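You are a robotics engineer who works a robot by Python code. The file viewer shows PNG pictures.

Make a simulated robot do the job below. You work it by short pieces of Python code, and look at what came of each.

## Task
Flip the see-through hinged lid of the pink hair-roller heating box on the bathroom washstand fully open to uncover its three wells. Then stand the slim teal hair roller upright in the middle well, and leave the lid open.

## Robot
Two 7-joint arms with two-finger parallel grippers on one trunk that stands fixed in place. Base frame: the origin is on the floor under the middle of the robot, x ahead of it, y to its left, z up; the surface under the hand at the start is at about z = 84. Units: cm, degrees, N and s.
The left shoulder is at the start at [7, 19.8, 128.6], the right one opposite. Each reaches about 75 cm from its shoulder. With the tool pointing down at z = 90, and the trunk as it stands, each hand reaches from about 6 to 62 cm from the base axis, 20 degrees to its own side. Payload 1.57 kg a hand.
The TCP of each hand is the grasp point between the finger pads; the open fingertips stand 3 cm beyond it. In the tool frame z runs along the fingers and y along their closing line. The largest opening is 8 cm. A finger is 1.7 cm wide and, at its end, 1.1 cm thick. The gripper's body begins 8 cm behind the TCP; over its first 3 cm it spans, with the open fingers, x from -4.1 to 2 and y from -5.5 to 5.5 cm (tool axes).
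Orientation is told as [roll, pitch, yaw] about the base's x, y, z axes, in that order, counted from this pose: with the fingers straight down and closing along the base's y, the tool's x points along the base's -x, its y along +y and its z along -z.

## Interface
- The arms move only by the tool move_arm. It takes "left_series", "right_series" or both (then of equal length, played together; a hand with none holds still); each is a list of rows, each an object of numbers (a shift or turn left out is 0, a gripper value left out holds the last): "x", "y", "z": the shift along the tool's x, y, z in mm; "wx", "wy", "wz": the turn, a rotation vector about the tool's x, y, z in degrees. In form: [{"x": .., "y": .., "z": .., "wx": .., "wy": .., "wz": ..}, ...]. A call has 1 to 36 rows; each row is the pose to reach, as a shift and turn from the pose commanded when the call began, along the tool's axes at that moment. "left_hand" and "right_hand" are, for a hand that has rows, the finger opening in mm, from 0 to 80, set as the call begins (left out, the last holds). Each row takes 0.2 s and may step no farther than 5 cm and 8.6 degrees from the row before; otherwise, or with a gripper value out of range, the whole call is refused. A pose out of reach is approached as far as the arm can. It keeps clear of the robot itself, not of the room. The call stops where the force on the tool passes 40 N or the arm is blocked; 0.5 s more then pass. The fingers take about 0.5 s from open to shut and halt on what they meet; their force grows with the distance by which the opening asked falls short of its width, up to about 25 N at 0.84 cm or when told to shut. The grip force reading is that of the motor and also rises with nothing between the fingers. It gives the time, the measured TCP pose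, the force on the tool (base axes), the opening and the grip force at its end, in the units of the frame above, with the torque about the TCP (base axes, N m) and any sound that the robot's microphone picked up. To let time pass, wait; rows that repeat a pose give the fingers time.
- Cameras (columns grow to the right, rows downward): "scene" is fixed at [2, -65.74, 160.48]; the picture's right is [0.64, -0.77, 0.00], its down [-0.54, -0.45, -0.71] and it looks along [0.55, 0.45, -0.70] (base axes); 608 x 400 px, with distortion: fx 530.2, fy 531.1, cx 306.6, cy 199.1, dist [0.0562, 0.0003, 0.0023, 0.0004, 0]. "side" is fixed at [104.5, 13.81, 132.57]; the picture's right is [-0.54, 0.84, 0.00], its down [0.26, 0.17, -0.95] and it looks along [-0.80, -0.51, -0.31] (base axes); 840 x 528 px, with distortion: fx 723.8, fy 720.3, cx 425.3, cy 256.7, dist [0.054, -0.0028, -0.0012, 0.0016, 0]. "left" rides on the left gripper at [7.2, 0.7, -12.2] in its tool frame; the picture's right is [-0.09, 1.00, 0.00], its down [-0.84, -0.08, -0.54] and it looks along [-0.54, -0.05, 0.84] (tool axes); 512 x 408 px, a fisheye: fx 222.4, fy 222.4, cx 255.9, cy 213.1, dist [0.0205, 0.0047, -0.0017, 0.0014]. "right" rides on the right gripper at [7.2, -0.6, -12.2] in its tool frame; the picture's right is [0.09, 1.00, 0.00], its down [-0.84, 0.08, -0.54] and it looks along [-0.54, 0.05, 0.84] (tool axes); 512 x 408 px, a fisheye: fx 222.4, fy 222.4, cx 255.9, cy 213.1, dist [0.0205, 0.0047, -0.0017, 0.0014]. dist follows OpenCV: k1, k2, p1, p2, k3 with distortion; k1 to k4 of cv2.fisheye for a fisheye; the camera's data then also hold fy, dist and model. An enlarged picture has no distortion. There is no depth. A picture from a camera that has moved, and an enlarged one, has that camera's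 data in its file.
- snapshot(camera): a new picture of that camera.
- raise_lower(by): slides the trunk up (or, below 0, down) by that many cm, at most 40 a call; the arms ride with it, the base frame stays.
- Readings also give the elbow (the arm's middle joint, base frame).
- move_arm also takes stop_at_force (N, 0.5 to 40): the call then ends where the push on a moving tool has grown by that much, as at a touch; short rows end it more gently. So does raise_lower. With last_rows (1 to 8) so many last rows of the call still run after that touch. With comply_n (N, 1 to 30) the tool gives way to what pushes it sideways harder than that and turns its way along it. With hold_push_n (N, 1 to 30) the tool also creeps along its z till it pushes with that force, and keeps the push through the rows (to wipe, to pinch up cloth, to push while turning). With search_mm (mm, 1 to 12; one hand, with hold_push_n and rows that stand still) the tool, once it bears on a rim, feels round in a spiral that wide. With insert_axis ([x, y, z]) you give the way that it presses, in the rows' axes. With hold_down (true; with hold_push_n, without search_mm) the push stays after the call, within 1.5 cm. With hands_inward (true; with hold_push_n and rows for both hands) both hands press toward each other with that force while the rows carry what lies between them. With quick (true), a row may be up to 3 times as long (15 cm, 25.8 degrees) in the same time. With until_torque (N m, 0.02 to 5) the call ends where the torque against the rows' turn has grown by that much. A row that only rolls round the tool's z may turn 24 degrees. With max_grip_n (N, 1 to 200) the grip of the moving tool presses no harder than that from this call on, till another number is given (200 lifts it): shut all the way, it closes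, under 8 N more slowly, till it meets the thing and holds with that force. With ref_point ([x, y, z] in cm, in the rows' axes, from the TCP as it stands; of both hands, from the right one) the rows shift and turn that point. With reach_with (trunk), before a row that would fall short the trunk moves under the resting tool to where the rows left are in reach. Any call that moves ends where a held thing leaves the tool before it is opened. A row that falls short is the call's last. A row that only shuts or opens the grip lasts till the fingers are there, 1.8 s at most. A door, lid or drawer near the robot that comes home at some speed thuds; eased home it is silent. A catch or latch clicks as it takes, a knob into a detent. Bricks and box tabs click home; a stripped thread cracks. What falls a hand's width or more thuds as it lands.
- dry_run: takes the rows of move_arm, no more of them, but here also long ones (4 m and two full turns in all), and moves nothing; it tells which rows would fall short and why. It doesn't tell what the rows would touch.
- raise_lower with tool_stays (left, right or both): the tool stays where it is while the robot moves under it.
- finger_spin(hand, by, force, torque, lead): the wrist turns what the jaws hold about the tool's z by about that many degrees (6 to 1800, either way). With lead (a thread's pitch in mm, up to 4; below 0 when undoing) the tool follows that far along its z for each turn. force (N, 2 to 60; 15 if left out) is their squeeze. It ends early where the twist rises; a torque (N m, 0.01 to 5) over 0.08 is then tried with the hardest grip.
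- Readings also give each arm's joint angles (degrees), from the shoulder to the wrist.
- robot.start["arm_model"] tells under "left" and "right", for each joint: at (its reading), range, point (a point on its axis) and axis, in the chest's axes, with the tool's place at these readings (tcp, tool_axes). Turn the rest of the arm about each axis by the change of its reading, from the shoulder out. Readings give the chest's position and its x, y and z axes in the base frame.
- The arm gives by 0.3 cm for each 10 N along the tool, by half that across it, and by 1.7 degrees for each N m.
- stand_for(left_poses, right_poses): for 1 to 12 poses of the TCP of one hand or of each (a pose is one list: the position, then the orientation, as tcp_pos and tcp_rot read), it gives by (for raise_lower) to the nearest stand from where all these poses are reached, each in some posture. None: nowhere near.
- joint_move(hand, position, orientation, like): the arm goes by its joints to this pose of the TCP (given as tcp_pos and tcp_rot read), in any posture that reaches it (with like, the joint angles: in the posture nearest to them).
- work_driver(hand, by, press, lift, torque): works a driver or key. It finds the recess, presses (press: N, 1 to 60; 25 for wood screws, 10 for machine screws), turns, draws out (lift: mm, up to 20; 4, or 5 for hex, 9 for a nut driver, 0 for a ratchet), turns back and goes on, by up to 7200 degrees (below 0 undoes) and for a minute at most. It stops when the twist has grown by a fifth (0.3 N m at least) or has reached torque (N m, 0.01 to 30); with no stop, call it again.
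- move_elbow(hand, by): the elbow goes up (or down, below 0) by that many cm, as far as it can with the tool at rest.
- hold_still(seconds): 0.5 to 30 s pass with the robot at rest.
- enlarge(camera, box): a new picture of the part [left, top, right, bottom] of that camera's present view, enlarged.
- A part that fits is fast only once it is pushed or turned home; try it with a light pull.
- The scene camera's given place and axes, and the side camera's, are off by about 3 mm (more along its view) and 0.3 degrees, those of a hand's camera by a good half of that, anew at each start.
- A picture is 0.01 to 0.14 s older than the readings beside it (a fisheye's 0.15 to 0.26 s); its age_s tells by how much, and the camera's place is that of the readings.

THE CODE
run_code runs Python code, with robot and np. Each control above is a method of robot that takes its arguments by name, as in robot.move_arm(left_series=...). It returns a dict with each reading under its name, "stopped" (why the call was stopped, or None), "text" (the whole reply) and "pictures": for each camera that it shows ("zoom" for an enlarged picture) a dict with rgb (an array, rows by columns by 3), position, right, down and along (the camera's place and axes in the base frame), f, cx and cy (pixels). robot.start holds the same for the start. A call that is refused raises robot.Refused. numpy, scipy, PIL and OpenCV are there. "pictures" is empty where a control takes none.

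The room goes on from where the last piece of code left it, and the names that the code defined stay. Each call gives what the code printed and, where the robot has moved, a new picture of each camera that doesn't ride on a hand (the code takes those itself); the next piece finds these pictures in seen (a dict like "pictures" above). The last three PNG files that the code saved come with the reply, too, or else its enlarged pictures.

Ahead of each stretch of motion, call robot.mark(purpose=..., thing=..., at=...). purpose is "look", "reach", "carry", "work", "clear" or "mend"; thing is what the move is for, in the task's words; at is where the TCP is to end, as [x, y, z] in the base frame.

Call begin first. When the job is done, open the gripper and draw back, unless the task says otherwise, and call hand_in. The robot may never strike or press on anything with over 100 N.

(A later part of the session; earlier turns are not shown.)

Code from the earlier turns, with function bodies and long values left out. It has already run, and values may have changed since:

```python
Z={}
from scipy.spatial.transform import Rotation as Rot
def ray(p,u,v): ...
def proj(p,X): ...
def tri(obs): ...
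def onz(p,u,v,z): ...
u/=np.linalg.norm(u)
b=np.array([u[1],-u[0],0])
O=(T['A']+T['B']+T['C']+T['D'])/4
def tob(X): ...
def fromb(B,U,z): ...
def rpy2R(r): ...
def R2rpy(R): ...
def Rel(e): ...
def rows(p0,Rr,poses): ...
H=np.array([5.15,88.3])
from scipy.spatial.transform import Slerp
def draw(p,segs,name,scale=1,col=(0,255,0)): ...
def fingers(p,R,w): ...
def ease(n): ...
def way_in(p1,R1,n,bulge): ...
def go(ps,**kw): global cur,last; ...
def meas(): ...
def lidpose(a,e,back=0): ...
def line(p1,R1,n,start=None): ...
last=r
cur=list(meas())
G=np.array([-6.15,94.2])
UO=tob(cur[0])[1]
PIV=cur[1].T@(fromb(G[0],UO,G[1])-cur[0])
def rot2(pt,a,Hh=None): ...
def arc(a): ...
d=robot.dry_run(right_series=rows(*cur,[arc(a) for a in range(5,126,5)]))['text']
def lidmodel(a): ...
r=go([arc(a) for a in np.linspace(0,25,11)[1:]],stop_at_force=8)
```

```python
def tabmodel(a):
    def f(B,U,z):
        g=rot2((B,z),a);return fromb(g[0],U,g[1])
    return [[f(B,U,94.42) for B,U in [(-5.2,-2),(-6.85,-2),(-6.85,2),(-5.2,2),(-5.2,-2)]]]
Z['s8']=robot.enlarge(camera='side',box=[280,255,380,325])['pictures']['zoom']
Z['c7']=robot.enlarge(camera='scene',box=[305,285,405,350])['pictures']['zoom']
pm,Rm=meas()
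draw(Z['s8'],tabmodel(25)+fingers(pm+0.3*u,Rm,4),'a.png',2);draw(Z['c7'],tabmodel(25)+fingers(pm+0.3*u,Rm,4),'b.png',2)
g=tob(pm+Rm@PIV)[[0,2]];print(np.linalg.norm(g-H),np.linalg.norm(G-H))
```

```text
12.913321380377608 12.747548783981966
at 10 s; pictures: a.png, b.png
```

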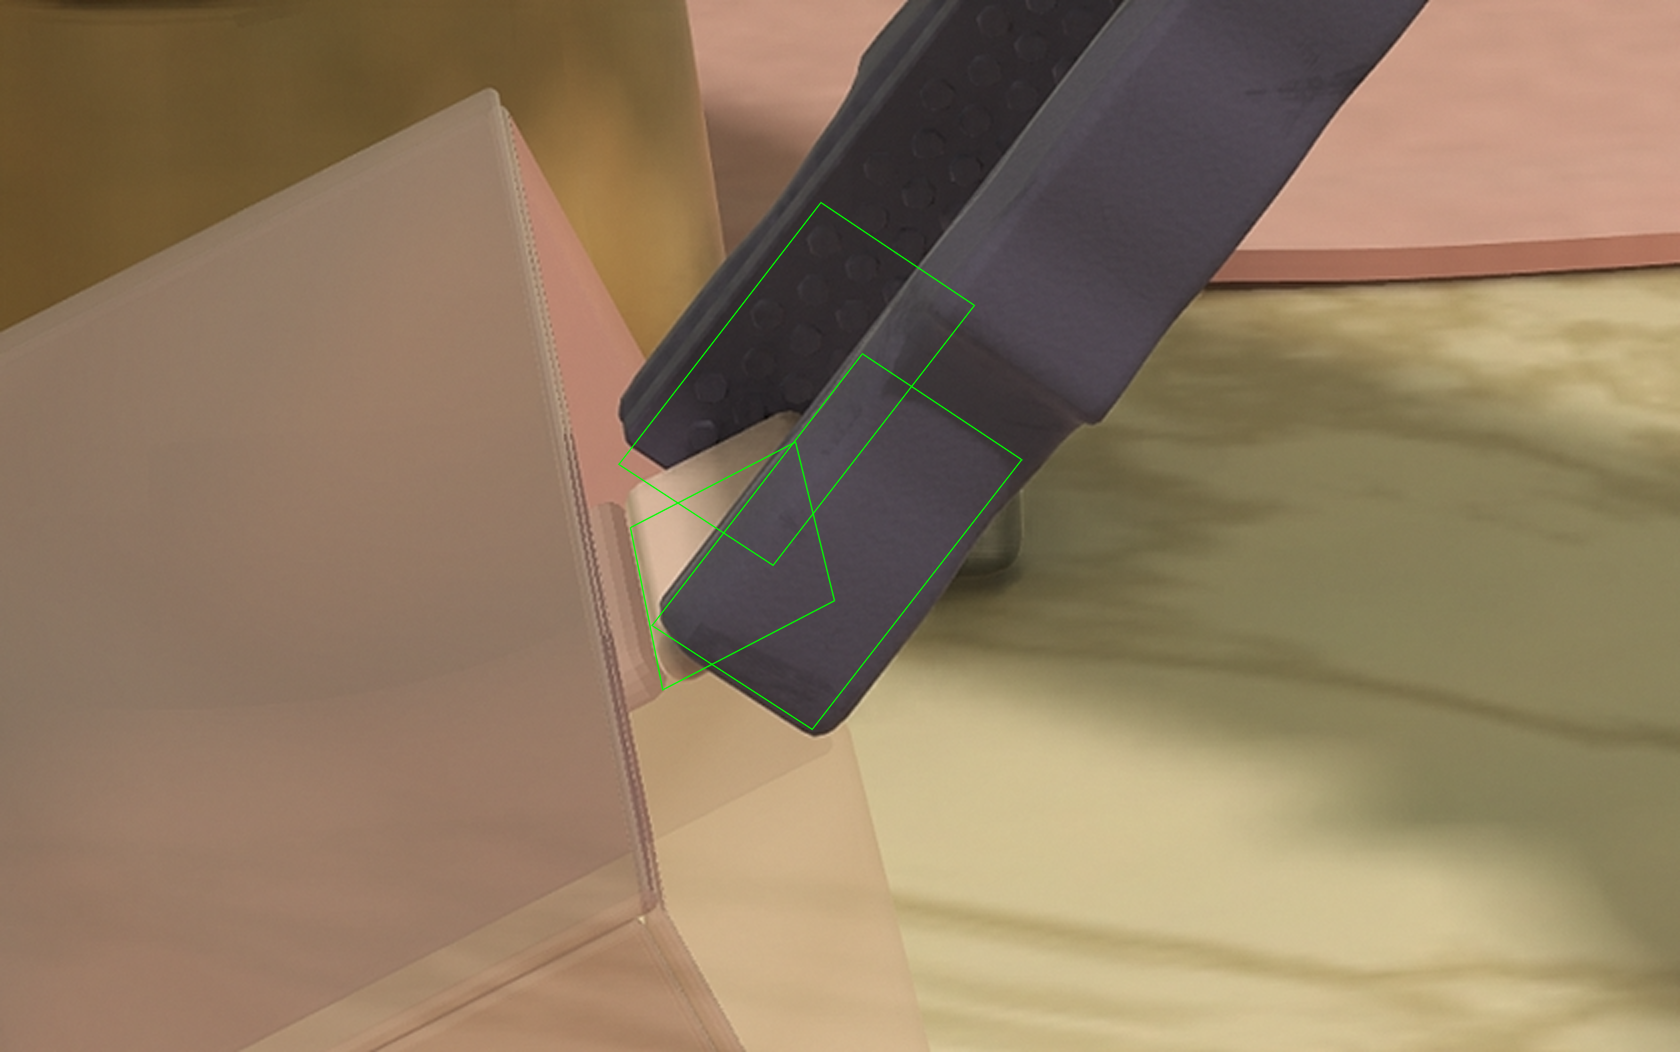

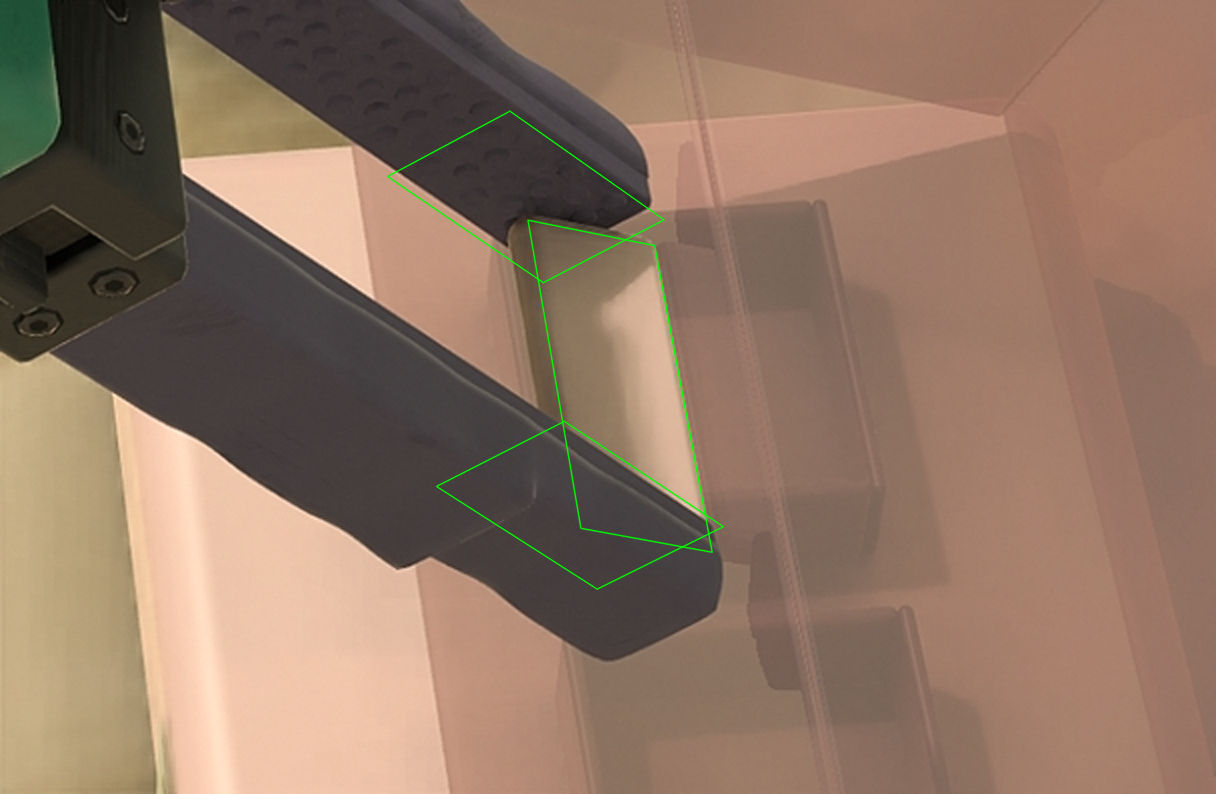

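```python
def onu(p,uu,v,U):
    p=Z[p] if isinstance(p,str) else p
    o,d=ray(p,uu,v);t=(U-(o-O)@u)/(d@u);return tob(o+d*t)[[0,2]]
bef=np.array([onu('side2',640,358,10.15),onu('side2',128,401,10.15),onu('side2',543,19,-10.15),onu('side2',122,49,-10.15),onu('side3',585,177,10.15),onu('side3',177,220,10.15)])
aft=np.array([onu('s8',660/2,903/2,10.15),onu('s7',519/2,598/2,10.15),onu('s8',495/2,87/2,-10.15),onu('s7',536/2,304/2,-10.15),onu('s7',1032/2,646/2,10.15),onu('s7',671/2,833/2,10.15)])
from scipy.optimize import least_squares
s=least_squares(lambda x:np.concatenate([rot2(p,x[2],x[:2])-q for p,q in zip(bef,aft)]),[5.15,88.3,25]);print(bef,aft,s.x,s.fun)
```

```text
[[-5.09 95.89]
 [ 5.22 95.94]
 [-5.03 95.99]
 [ 5.28 96.  ]
 [-5.08 88.39]
 [ 5.21 88.38]] [[-1.11 99.63]
 [ 8.29 95.45]
 [-1.   99.73]
 [ 8.4  95.47]
 [-4.13 92.84]
 [ 5.11 88.61]] [ 5.62 88.57 24.46] [ 0.01  0.03  0.01 -0.   -0.01  0.   -0.01  0.   -0.06 -0.    0.06 -0.04]
at 10 s; pictures: none, as the robot has not moved
```

```python
H=np.array([5.5,88.4]);UO=-0.38
print(tob(arc(24.5)[0]),tob(meas()[0]),tob(cur[0]))
ps=[arc(24.5+(85-24.5)*s) for s in ease(14)]
d=robot.dry_run(right_series=rows(*cur,ps+[arc(a) for a in range(90,121,5)]))['text'];print(d)
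robot.mark(purpose='work',thing='see-through hinged lid',at=[float(v) for v in arc(85)[0]])
r=go(ps)
Z['r5']=robot.enlarge(camera='right',box=[190,130,320,230])['pictures']['zoom']
Z['s9']=robot.enlarge(camera='side',box=[150,230,400,450])['pictures']['zoom']
Z['c8']=robot.enlarge(camera='scene',box=[300,230,540,400])['pictures']['zoom']
draw(Z['s9'],lidmodel(85)+tabmodel(85),'a.png',2);draw(Z['c8'],lidmodel(85)+tabmodel(85),'b.png',2);draw(Z['r5'],[],'c.png',1)
```

```text
[ -4.15  -0.39 100.53] [ -4.13  -0.35 100.6 ] [ -4.05  -0.3  100.45]
every row is in reach
stopped None t 13.4 tcp [  9.24  -0.2  103.11] err [0.03 0.22 0.27] rot [0.5, -24.5, -45.1] want [  0.   -24.34 -45.27] F(b,u,z) [1.26 2.27 4.1 ] T [0.03, -0.07, -0.02] w 4.01 6.8 q [58.7, 88.0, -66.8, 76.9, -103.9, 61.6, -141.7] elbow [-21.65 -18.6  127.68]
at 13 s; pictures: scene, side, a.png, b.png, c.png
```

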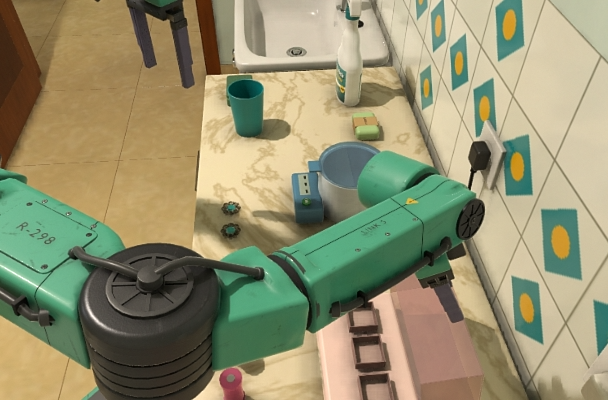

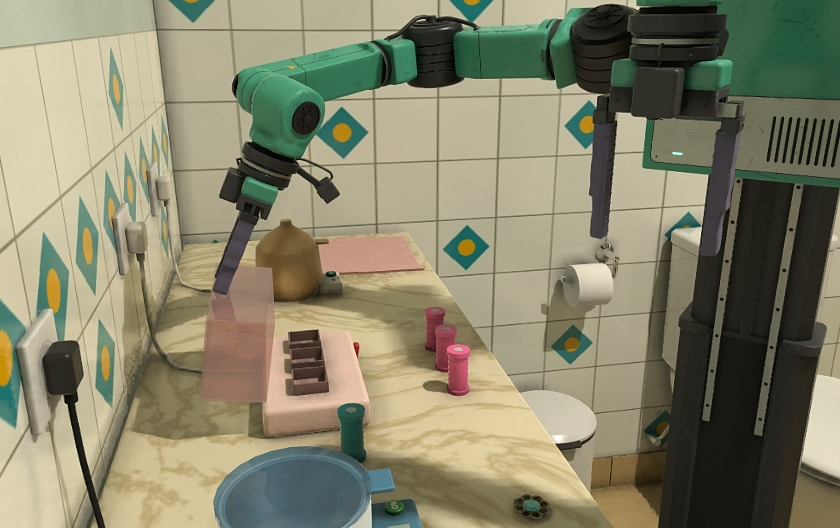

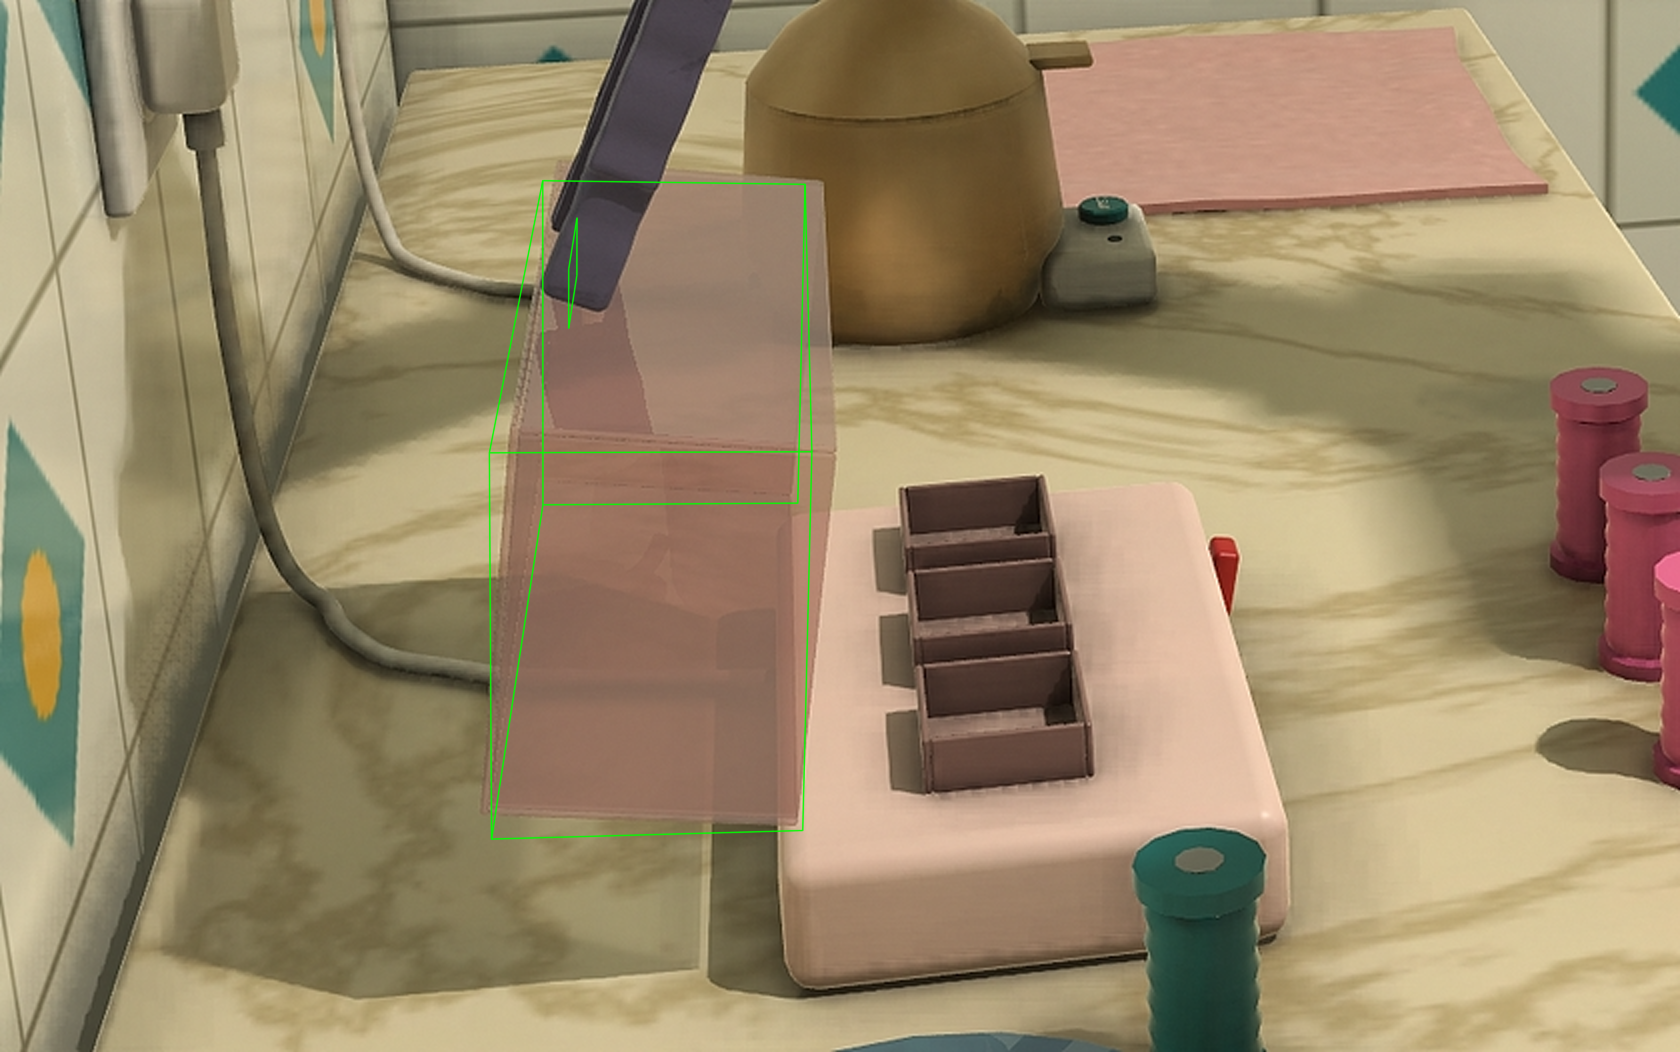

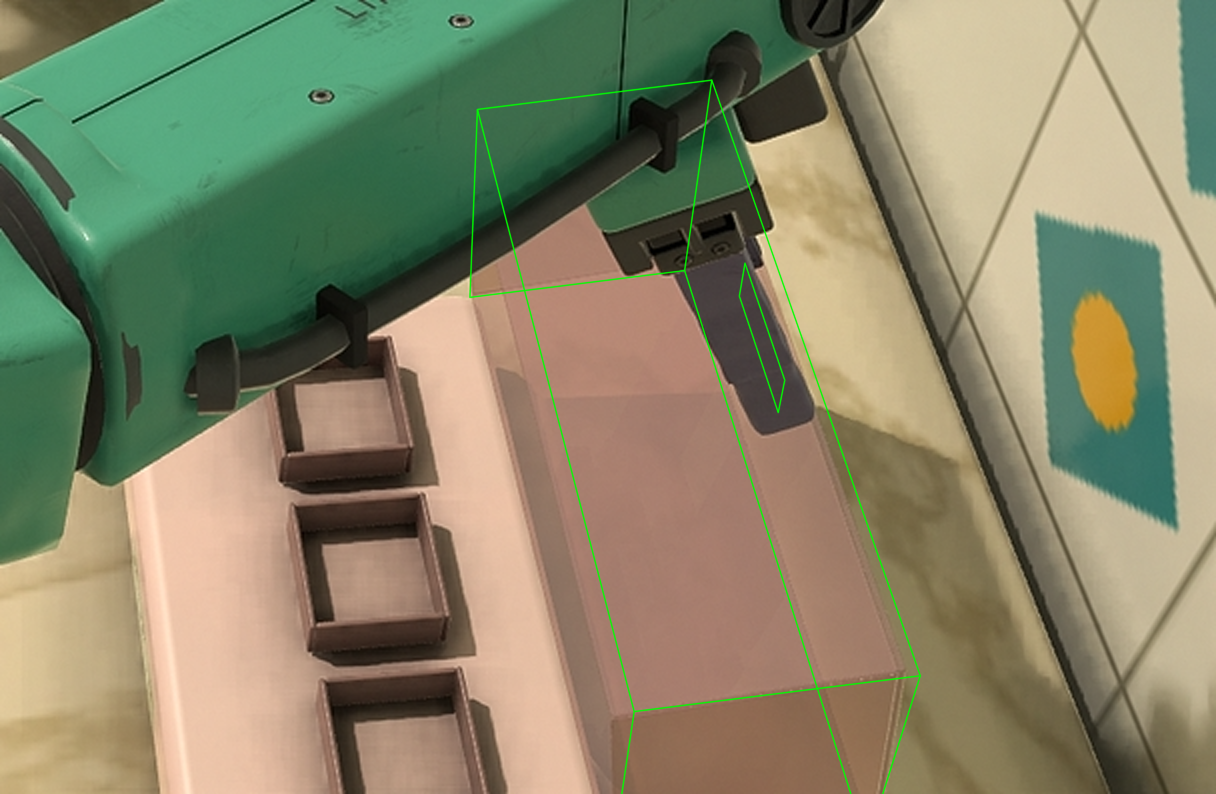

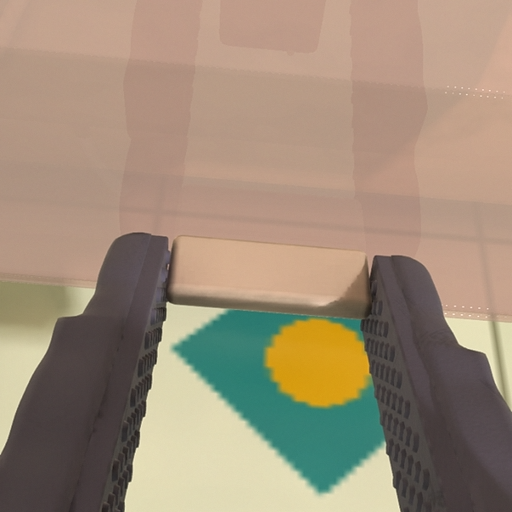

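```python
aft2=np.array([onu('s9',511/2,431/2,10.15),onu('s9',482/2,812/2,10.15),onu('s9',557/2,161/2,-10.15),onu('s9',836/2,453/2,10.15),onu('s9',797/2,826/2,10.15)])
s=least_squares(lambda x:np.concatenate([rot2(p,x[2],x[:2])-q for p,q in zip(bef[[0,1,2,4,5]],aft2)]),[5.15,88.3,85]);print(aft2,s.x,s.fun)
a1=s.x[2]
pm,Rm=meas()
for B in (-5.15,-6.15,-6.85):
    g=rot2((B,94.2),a1,s.x[:2]-[0.08,0.13]);print(B,Rm.T@(fromb(g[0],0,g[1])-pm))
Z['s10']=robot.enlarge(camera='side',box=[185,250,285,320])['pictures']['zoom']
draw(Z['s10'],tabmodel(a1)+fingers(pm+0.3*u,Rm,4),'a.png',2)
draw(Z['r5'],tabmodel(a1)+fingers(pm+0.3*u,Rm,4),'b.png',2)
```

```text
[[ 11.38 100.14]
 [ 12.98  90.13]
 [ 11.47 100.19]
 [  3.88  98.88]
 [  5.48  88.85]] [ 5.64 88.42 80.88] [-0.07  0.05  0.02 -0.11 -0.04 -0.04  0.04  0.11  0.05 -0.01]
-5.15 [0.95 0.17 3.21]
-6.15 [0.69 0.18 2.24]
-6.85 [0.5  0.19 1.57]
at 13 s; pictures: a.png, b.png
```

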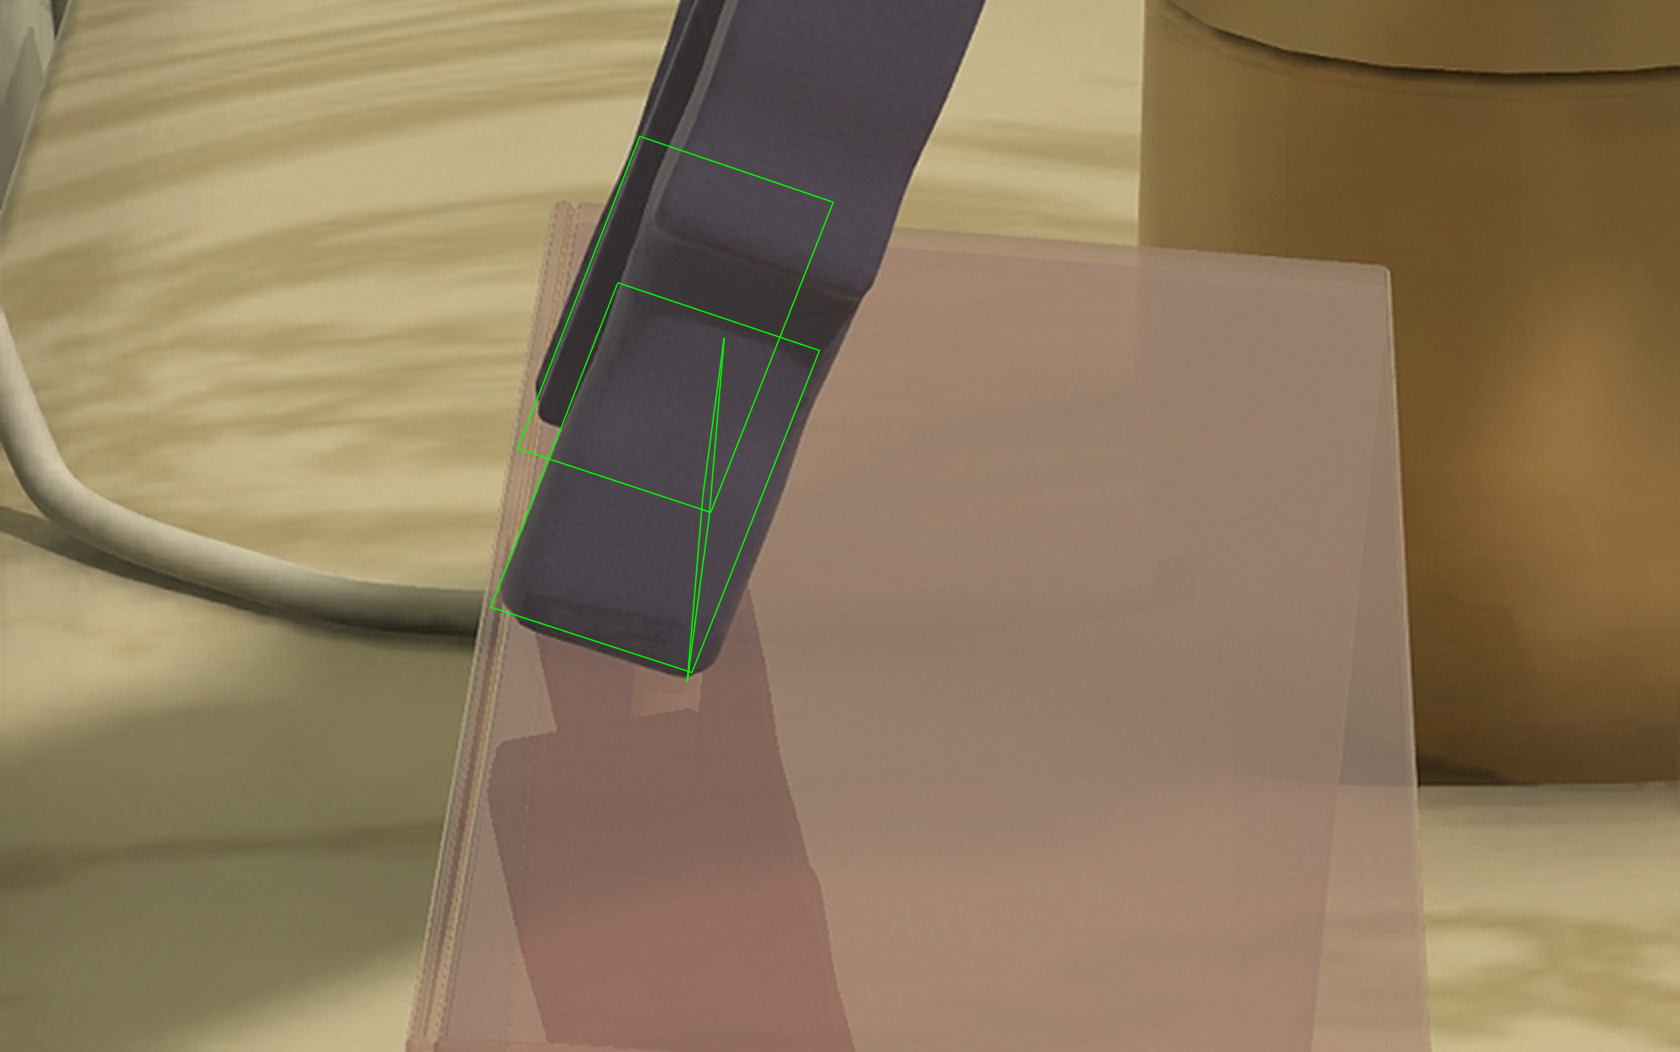

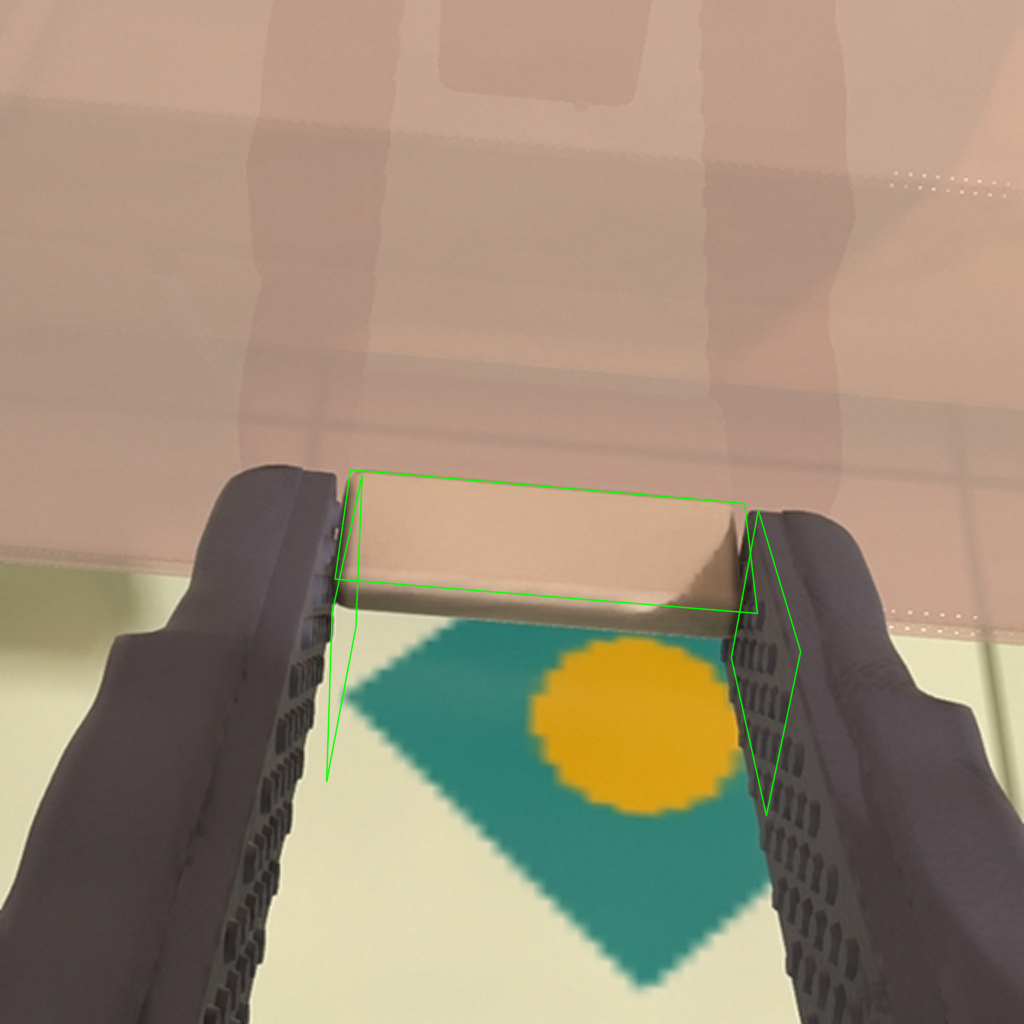

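```python
H=np.array([5.55,88.32]);cur=list(meas());UO=tob(cur[0])[1]
PIV=np.array([0.45,0,1.9]);g81=tob(cur[0]+cur[1]@PIV)[[0,2]];R81=cur[1].copy()
def arc2(a):
    g=rot2(g81,a-81);k=min(1,(a-81)/12)
    g=H+(g-H)*(1+0.006*k)
    R=Rot.from_rotvec(u*0.4*(a-81),degrees=True).as_matrix()@R81
    return fromb(g[0],UO+0.03*k,g[1])-R@PIV,R
angs=[83,85,87,89,91,92.5,94]+list(range(95,121))
ps=[arc2(a) for a in angs]
print(R2rpy(arc2(110)[1]),tob(arc2(110)[0]))
print(robot.dry_run(right_series=rows(*cur,ps))['text'])
```

```text
[  0.54 -12.9  -45.11] [15.42 -0.19 99.62]
right hand would fall short: row 25, 26, 27, 28, 29, 30, 31, 32, 33 (row 25: joint 7 at its end (1 is at the shoulder); short by 0.5 cm and 1.0 degrees; no clear posture reaches the last pose from here; it does with the tool turned by [0.0, -30.0, 3.0] degrees about the base axes; with reach_with the robot looks for a place from which the rows are in reach)
at 13 s; pictures: scene, side
```

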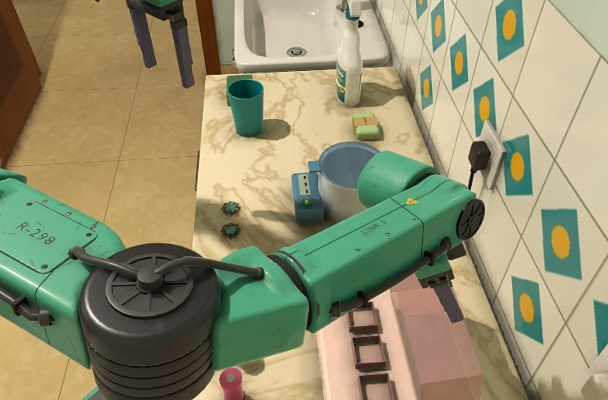

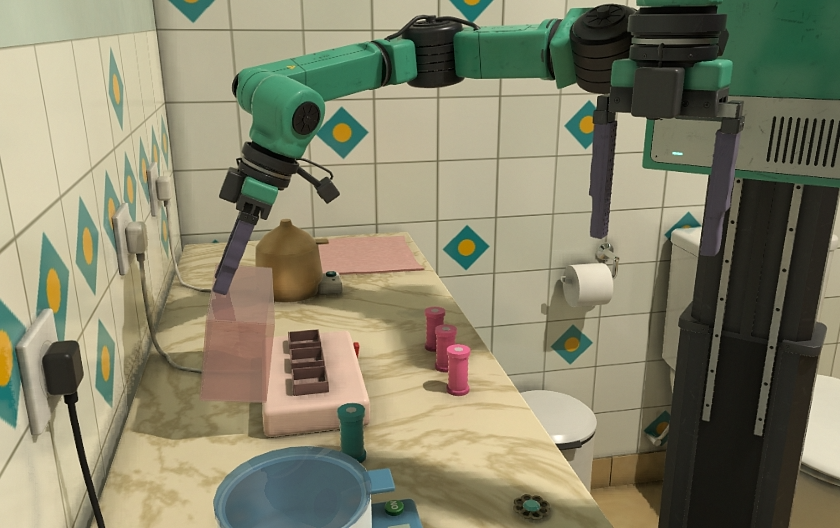

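```python
def arc2(a):
    g=rot2(g81,a-81);k=min(1,(a-81)/12)
    g=H+(g-H)*(1+0.006*k)
    R=Rot.from_rotvec(u*0.2*(a-81),degrees=True).as_matrix()@R81
    return fromb(g[0],UO+0.03*k,g[1])-R@PIV,R
angs=[83,85,87,89,91,92.5,94]+list(range(95,117))
ps=[arc2(a) for a in angs]
d=robot.dry_run(right_series=rows(*cur,ps))['text'];print(d)
if 'every row' in d:
    robot.mark(purpose='work',thing='see-through hinged lid',at=[float(v) for v in arc2(108)[0]])
    r=go(ps,stop_at_force=3.5)
    print(r['text'])
    pm,Rm=meas();g=tob(pm+Rm@PIV)[[0,2]]-H;g0=g81-H
    a2=81+np.degrees(np.arctan2(g0[1],g0[0])-np.arctan2(g[1],g[0]));print(a2)
    Z['r6']=robot.enlarge(camera='right',box=[190,130,320,230])['pictures']['zoom']
    Z['s11']=robot.enlarge(camera='side',box=[150,230,400,450])['pictures']['zoom']
    draw(Z['s11'],lidmodel(a2)+tabmodel(a2),'a.png',2);draw(Z['r6'],[],'c.png',1)
```

```text
every row is in reach
stopped stopped in row 10 (right hand): the force on the tool changed by as much as was asked; the commanded pose now lies on the row's line, as far along as the tool got t 15.9 tcp [ 12.29  -0.28 101.55] err [-2.81  2.71  3.02] rot [0.4, -21.3, -45.4] want [  0.52 -17.5  -45.11] F(b,u,z) [1.12 1.84 1.1 ] T [0.0, -0.06, -0.01] w 4.0 6.8 q [60.2, 78.7, -65.5, 60.5, -102.4, 63.8, -151.2] elbow [-20.04 -15.3  126.03]
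time: 15.9
left_tcp_pos: [45.01, -1.75, 117.38]
left_tcp_rot: [0.1, 0.1, 0.1]
left_force: [-0.4, -0.3, -0.1]
left_wrist_torque: [0.0, 0.0, -0.02]
left_gripper_width: 8.02
left_gripper_force: 0.0
left_joint angles: [97.8, 16.6, -79.8, 94.9, 98.6, -101.6, 79.9]
left_elbow: [31.54, 24.24, 132.35]
right_tcp_pos: [47.31, -55.85, 101.55]
right_tcp_rot: [0.4, -21.3, -45.4]
right_force: [2.1, 0.5, 1.1]
right_wrist_torque: [0.0, -0.06, -0.01]
right_gripper_width: 4.0
right_gripper_force: 6.8
right_joint angles: [60.2, 78.7, -65.5, 60.5, -102.4, 63.8, -151.2]
right_elbow: [13.89, -43.45, 126.03]
right joints allow a turn about the tool's z of: [320.0, -20.0]
trunk travel left (down, up): [-85.9, 8.1]
chest position: [0.43, -0.2, 128.62]
chest axes: [[1.0, 0.0, -0.003], [0.0, 1.0, 0.0013], [0.003, -0.0013, 1.0]]
stopped in row 10 (right hand): the force on the tool changed by as much as was asked; the commanded pose now lies on the row's line, as far along as the tool got
95.28253201448918
at 16 s; pictures: scene, side, a.png, c.png
```

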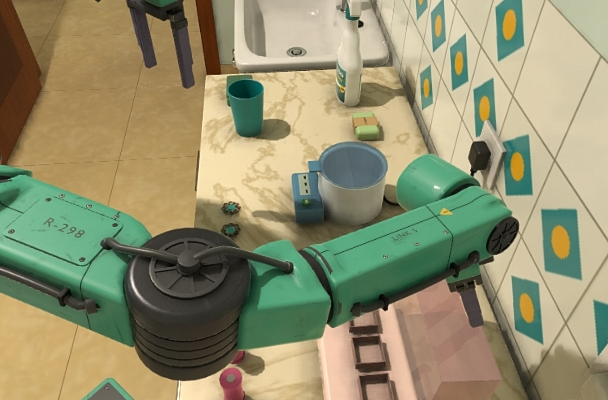

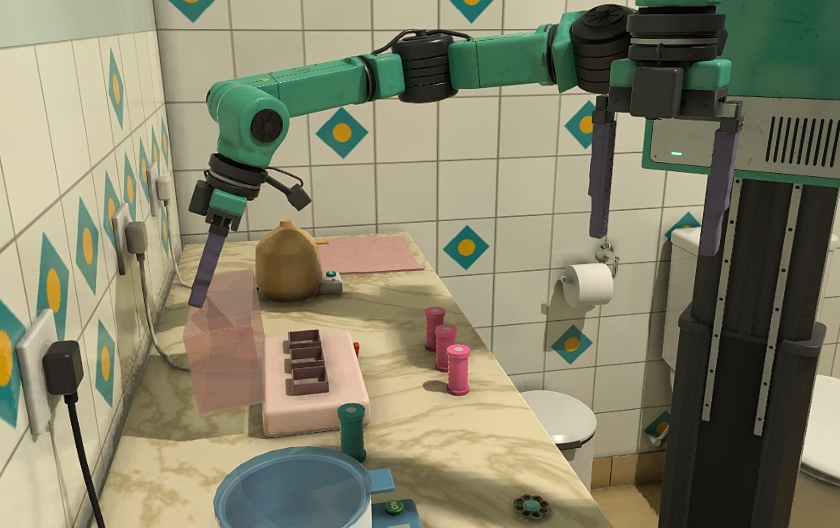

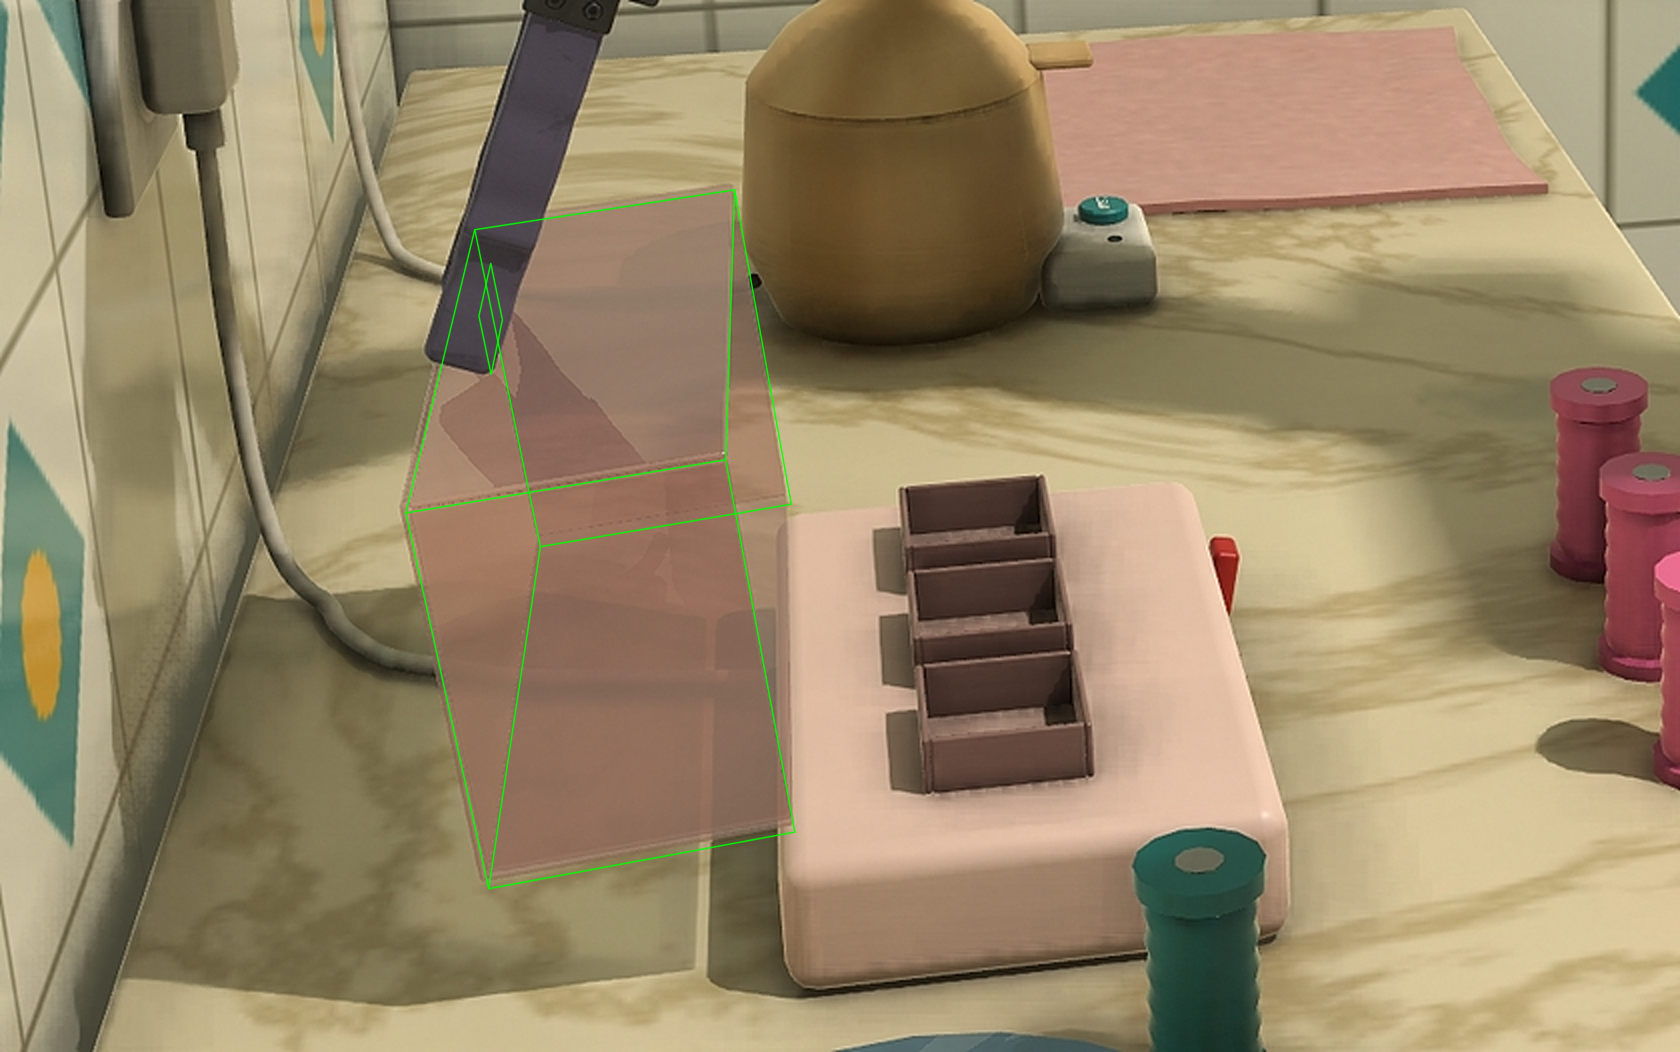

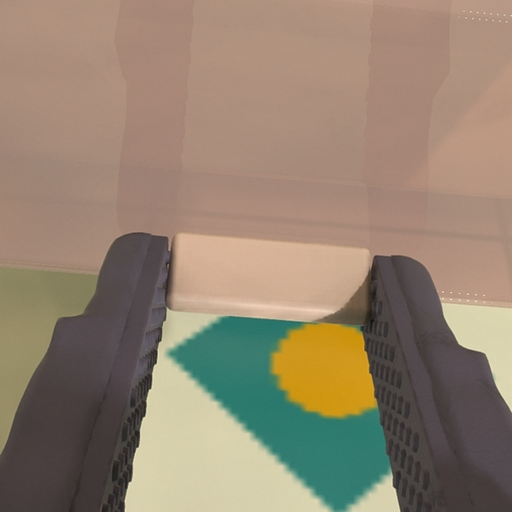

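```python
def lidang():
    pm,Rm=meas();g=tob(pm+Rm@PIV)[[0,2]]-H;g0=g81-H
    F=np.array(last['right_force']);f=np.array([F@b,F[2]]);n=g/np.linalg.norm(g)
    print('radial',f@n,'tangent',f@np.array([n[1],-n[0]]))
    return 81+np.degrees(np.arctan2(g0[1],g0[0])-np.arctan2(g[1],g[0]))
cur=list(arc2(a2))
ps=[arc2(a) for a in np.arange(96.3,117,1.0)]
robot.mark(purpose='work',thing='see-through hinged lid',at=[float(v) for v in arc2(108)[0]])
r=go(ps,stop_at_force=4.5)
a3=lidang();print(a3);print(r['text'])
Z['r7']=robot.enlarge(camera='right',box=[190,130,320,230])['pictures']['zoom']
Z['s12']=robot.enlarge(camera='side',box=[150,230,400,450])['pictures']['zoom']
draw(Z['s12'],lidmodel(a3)+tabmodel(a3),'a.png',2);draw(Z['r7'],[],'c.png',1)
```

```text
stopped stopped in row 3 (right hand): the force on the tool changed by as much as was asked; the commanded pose now lies on the row's line, as far along as the tool got t 17.0 tcp [ 12.31  -0.29 101.53] err [-2.83  2.72  3.06] rot [0.4, -21.2, -45.1] want [  0.52 -17.44 -45.11] F(b,u,z) [-0.51  3.18  3.1 ] T [0.04, 0.0, 0.0] w 3.99 6.7 q [60.1, 78.4, -65.3, 59.9, -102.1, 63.7, -151.8] elbow [-19.53 -15.37 125.93]
radial 2.361523634099064 tangent -2.0720641199684198
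95.3943106945461
time: 17.0
left_tcp_pos: [44.99, -1.71, 117.38]
left_tcp_rot: [0.0, 0.1, 0.1]
left_force: [-1.3, 0.4, 0.5]
left_wrist_torque: [0.0, -0.02, -0.01]
left_gripper_width: 8.02
left_gripper_force: 0.0
left_joint angles: [97.8, 16.4, -79.8, 94.7, 98.6, -101.6, 79.9]
left_elbow: [31.54, 24.24, 132.35]
right_tcp_pos: [47.32, -55.87, 101.53]
right_tcp_rot: [0.4, -21.2, -45.1]
right_force: [1.9, 2.6, 3.1]
right_wrist_torque: [0.04, 0.0, 0.0]
right_gripper_width: 3.99
right_gripper_force: 6.7
right_joint angles: [60.1, 78.4, -65.3, 59.9, -102.1, 63.7, -151.8]
right_elbow: [14.2, -43.87, 125.93]
right joints allow a turn about the tool's z of: [320.0, -20.0]
trunk travel left (down, up): [-86.0, 8.0]
chest position: [0.18, -0.04, 128.54]
chest axes: [[1.0, 0.0001, -0.0027], [-0.0001, 1.0, 0.0005], [0.0027, -0.0005, 1.0]]
stopped in row 3 (right hand): the force on the tool changed by as much as was asked; the commanded pose now lies on the row's line, as far along as the tool got
at 17 s; pictures: scene, side, a.png, c.png
```

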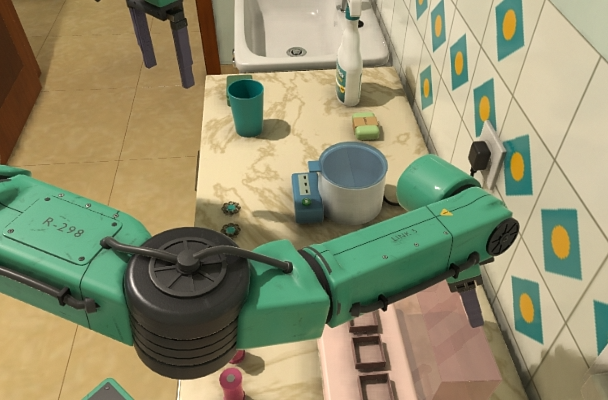

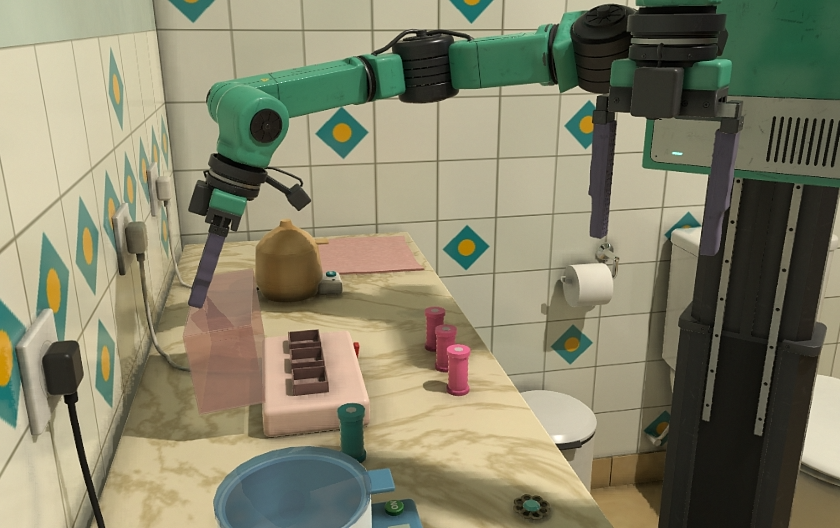

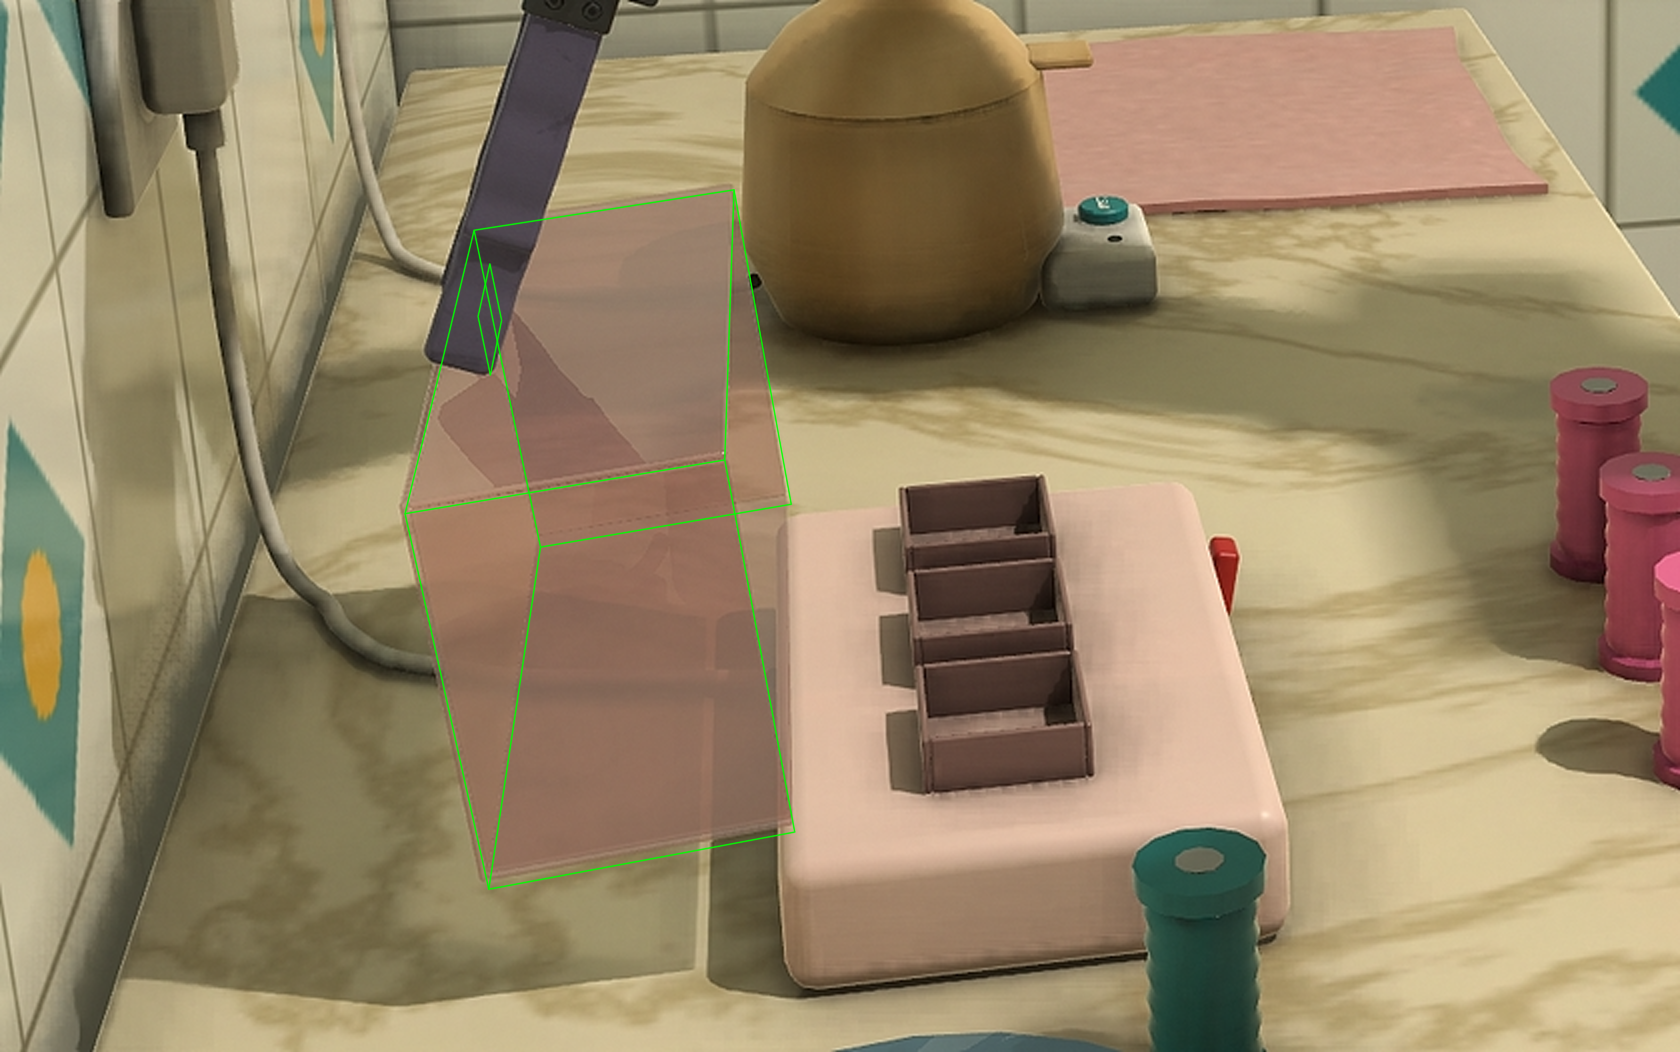

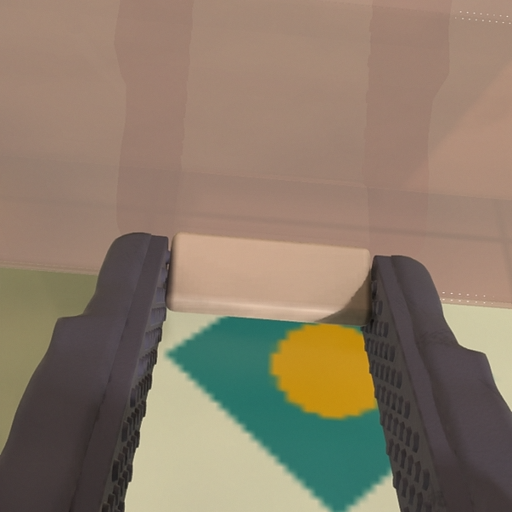

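```python
def bez(ctrl,R1,n):
    from math import comb
    C=np.array([cur[0]]+list(ctrl));m=len(C)-1
    t=np.linspace(0,1,400);Pp=sum(comb(m,i)*np.outer(t**i*(1-t)**(m-i),C[i]) for i in range(m+1))
    L=np.r_[0,np.cumsum(np.linalg.norm(np.diff(Pp,axis=0),axis=1))];L/=L[-1]
    sl=Slerp([0,1],Rot.from_matrix([cur[1],R1]))
    return [(np.array([np.interp(s,L,Pp[:,k]) for k in range(3)]),sl(min(s,1)).as_matrix()) for s in ease(n)]
cur=list(meas())
RV=Rel(90)
pre=fromb(-4.05,16.4,96.3)
ps=bez([fromb(10,-0.3,111),fromb(-4.05,12,110),fromb(-4.05,16.4,106),pre],RV,14)
print(np.array([tob(p+3*R[:,2]) for p,R in ps]).T)
d=robot.dry_run(right_series=rows(*cur,ps+[(fromb(-4.05,16.4,90),RV),(fromb(-4.05,16.4,99),RV),(fromb(0,0,99),RV),(fromb(0,0,94),RV)]))['text'];print(d)
if 'every row' in d:
    robot.mark(purpose='clear',thing='see-through hinged lid',at=[float(v) for v in cur[0]])
    r=go([tuple(cur)],right_hand=55,max_grip_n=10)
    if r['right_gripper_width']>4.8:
        robot.mark(purpose='reach',thing='slim teal hair roller',at=[float(v) for v in fromb(-4.05,16.4,90.2)])
        r=go(ps)
        Z['r8']=robot.enlarge(camera='right',box=[185,110,325,230])['pictures']['zoom']
        Z['s13']=robot.enlarge(camera='side',box=[270,330,430,470])['pictures']['zoom']
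        Z['c9']=robot.enlarge(camera='scene',box=[270,195,390,295])['pictures']['zoom']
```

```text
[[ 12.89  11.91  10.42   8.52   6.38   4.14   1.93  -0.11  -1.82  -3.
   -3.63  -3.9   -4.    -4.05]
 [ -0.16   0.3    1.24   2.64   4.39   6.4    8.56  10.76  12.84  14.53
   15.62  16.16  16.36  16.4 ]
 [100.1  101.69 103.17 104.33 105.06 105.35 105.16 104.44 103.1  101.16
   98.88  96.67  94.77  93.3 ]]
every row is in reach
stopped None t 17.5 tcp [ 12.36  -0.47 101.5 ] err [-0.09 -0.17 -0.03] rot [0.4, -21.1, -45.1] want [  0.4 -21.2 -45.1] F(b,u,z) [-0.29  1.13  2.3 ] T [-0.02, 0.03, 0.01] w 5.5 0.0 q [60.0, 78.6, -65.3, 59.8, -102.0, 63.7, -152.0] elbow [-19.79 -15.45 126.03]
stopped None t 21.0 tcp [-4.04 16.44 96.37] err [0.03 0.02 0.07] rot [-0.1, 0.4, -45.4] want [ -0.     0.   -45.27] F(b,u,z) [-0.28 -0.    1.  ] T [-0.01, 0.03, 0.03] w 5.5 0.0 q [58.5, 59.4, -65.1, 71.4, -103.6, 82.7, -125.1] elbow [-18.08  -8.29 121.67]
at 21 s; pictures: scene, side, 077_zoom.png, 078_zoom.png, 079_zoom.png
```

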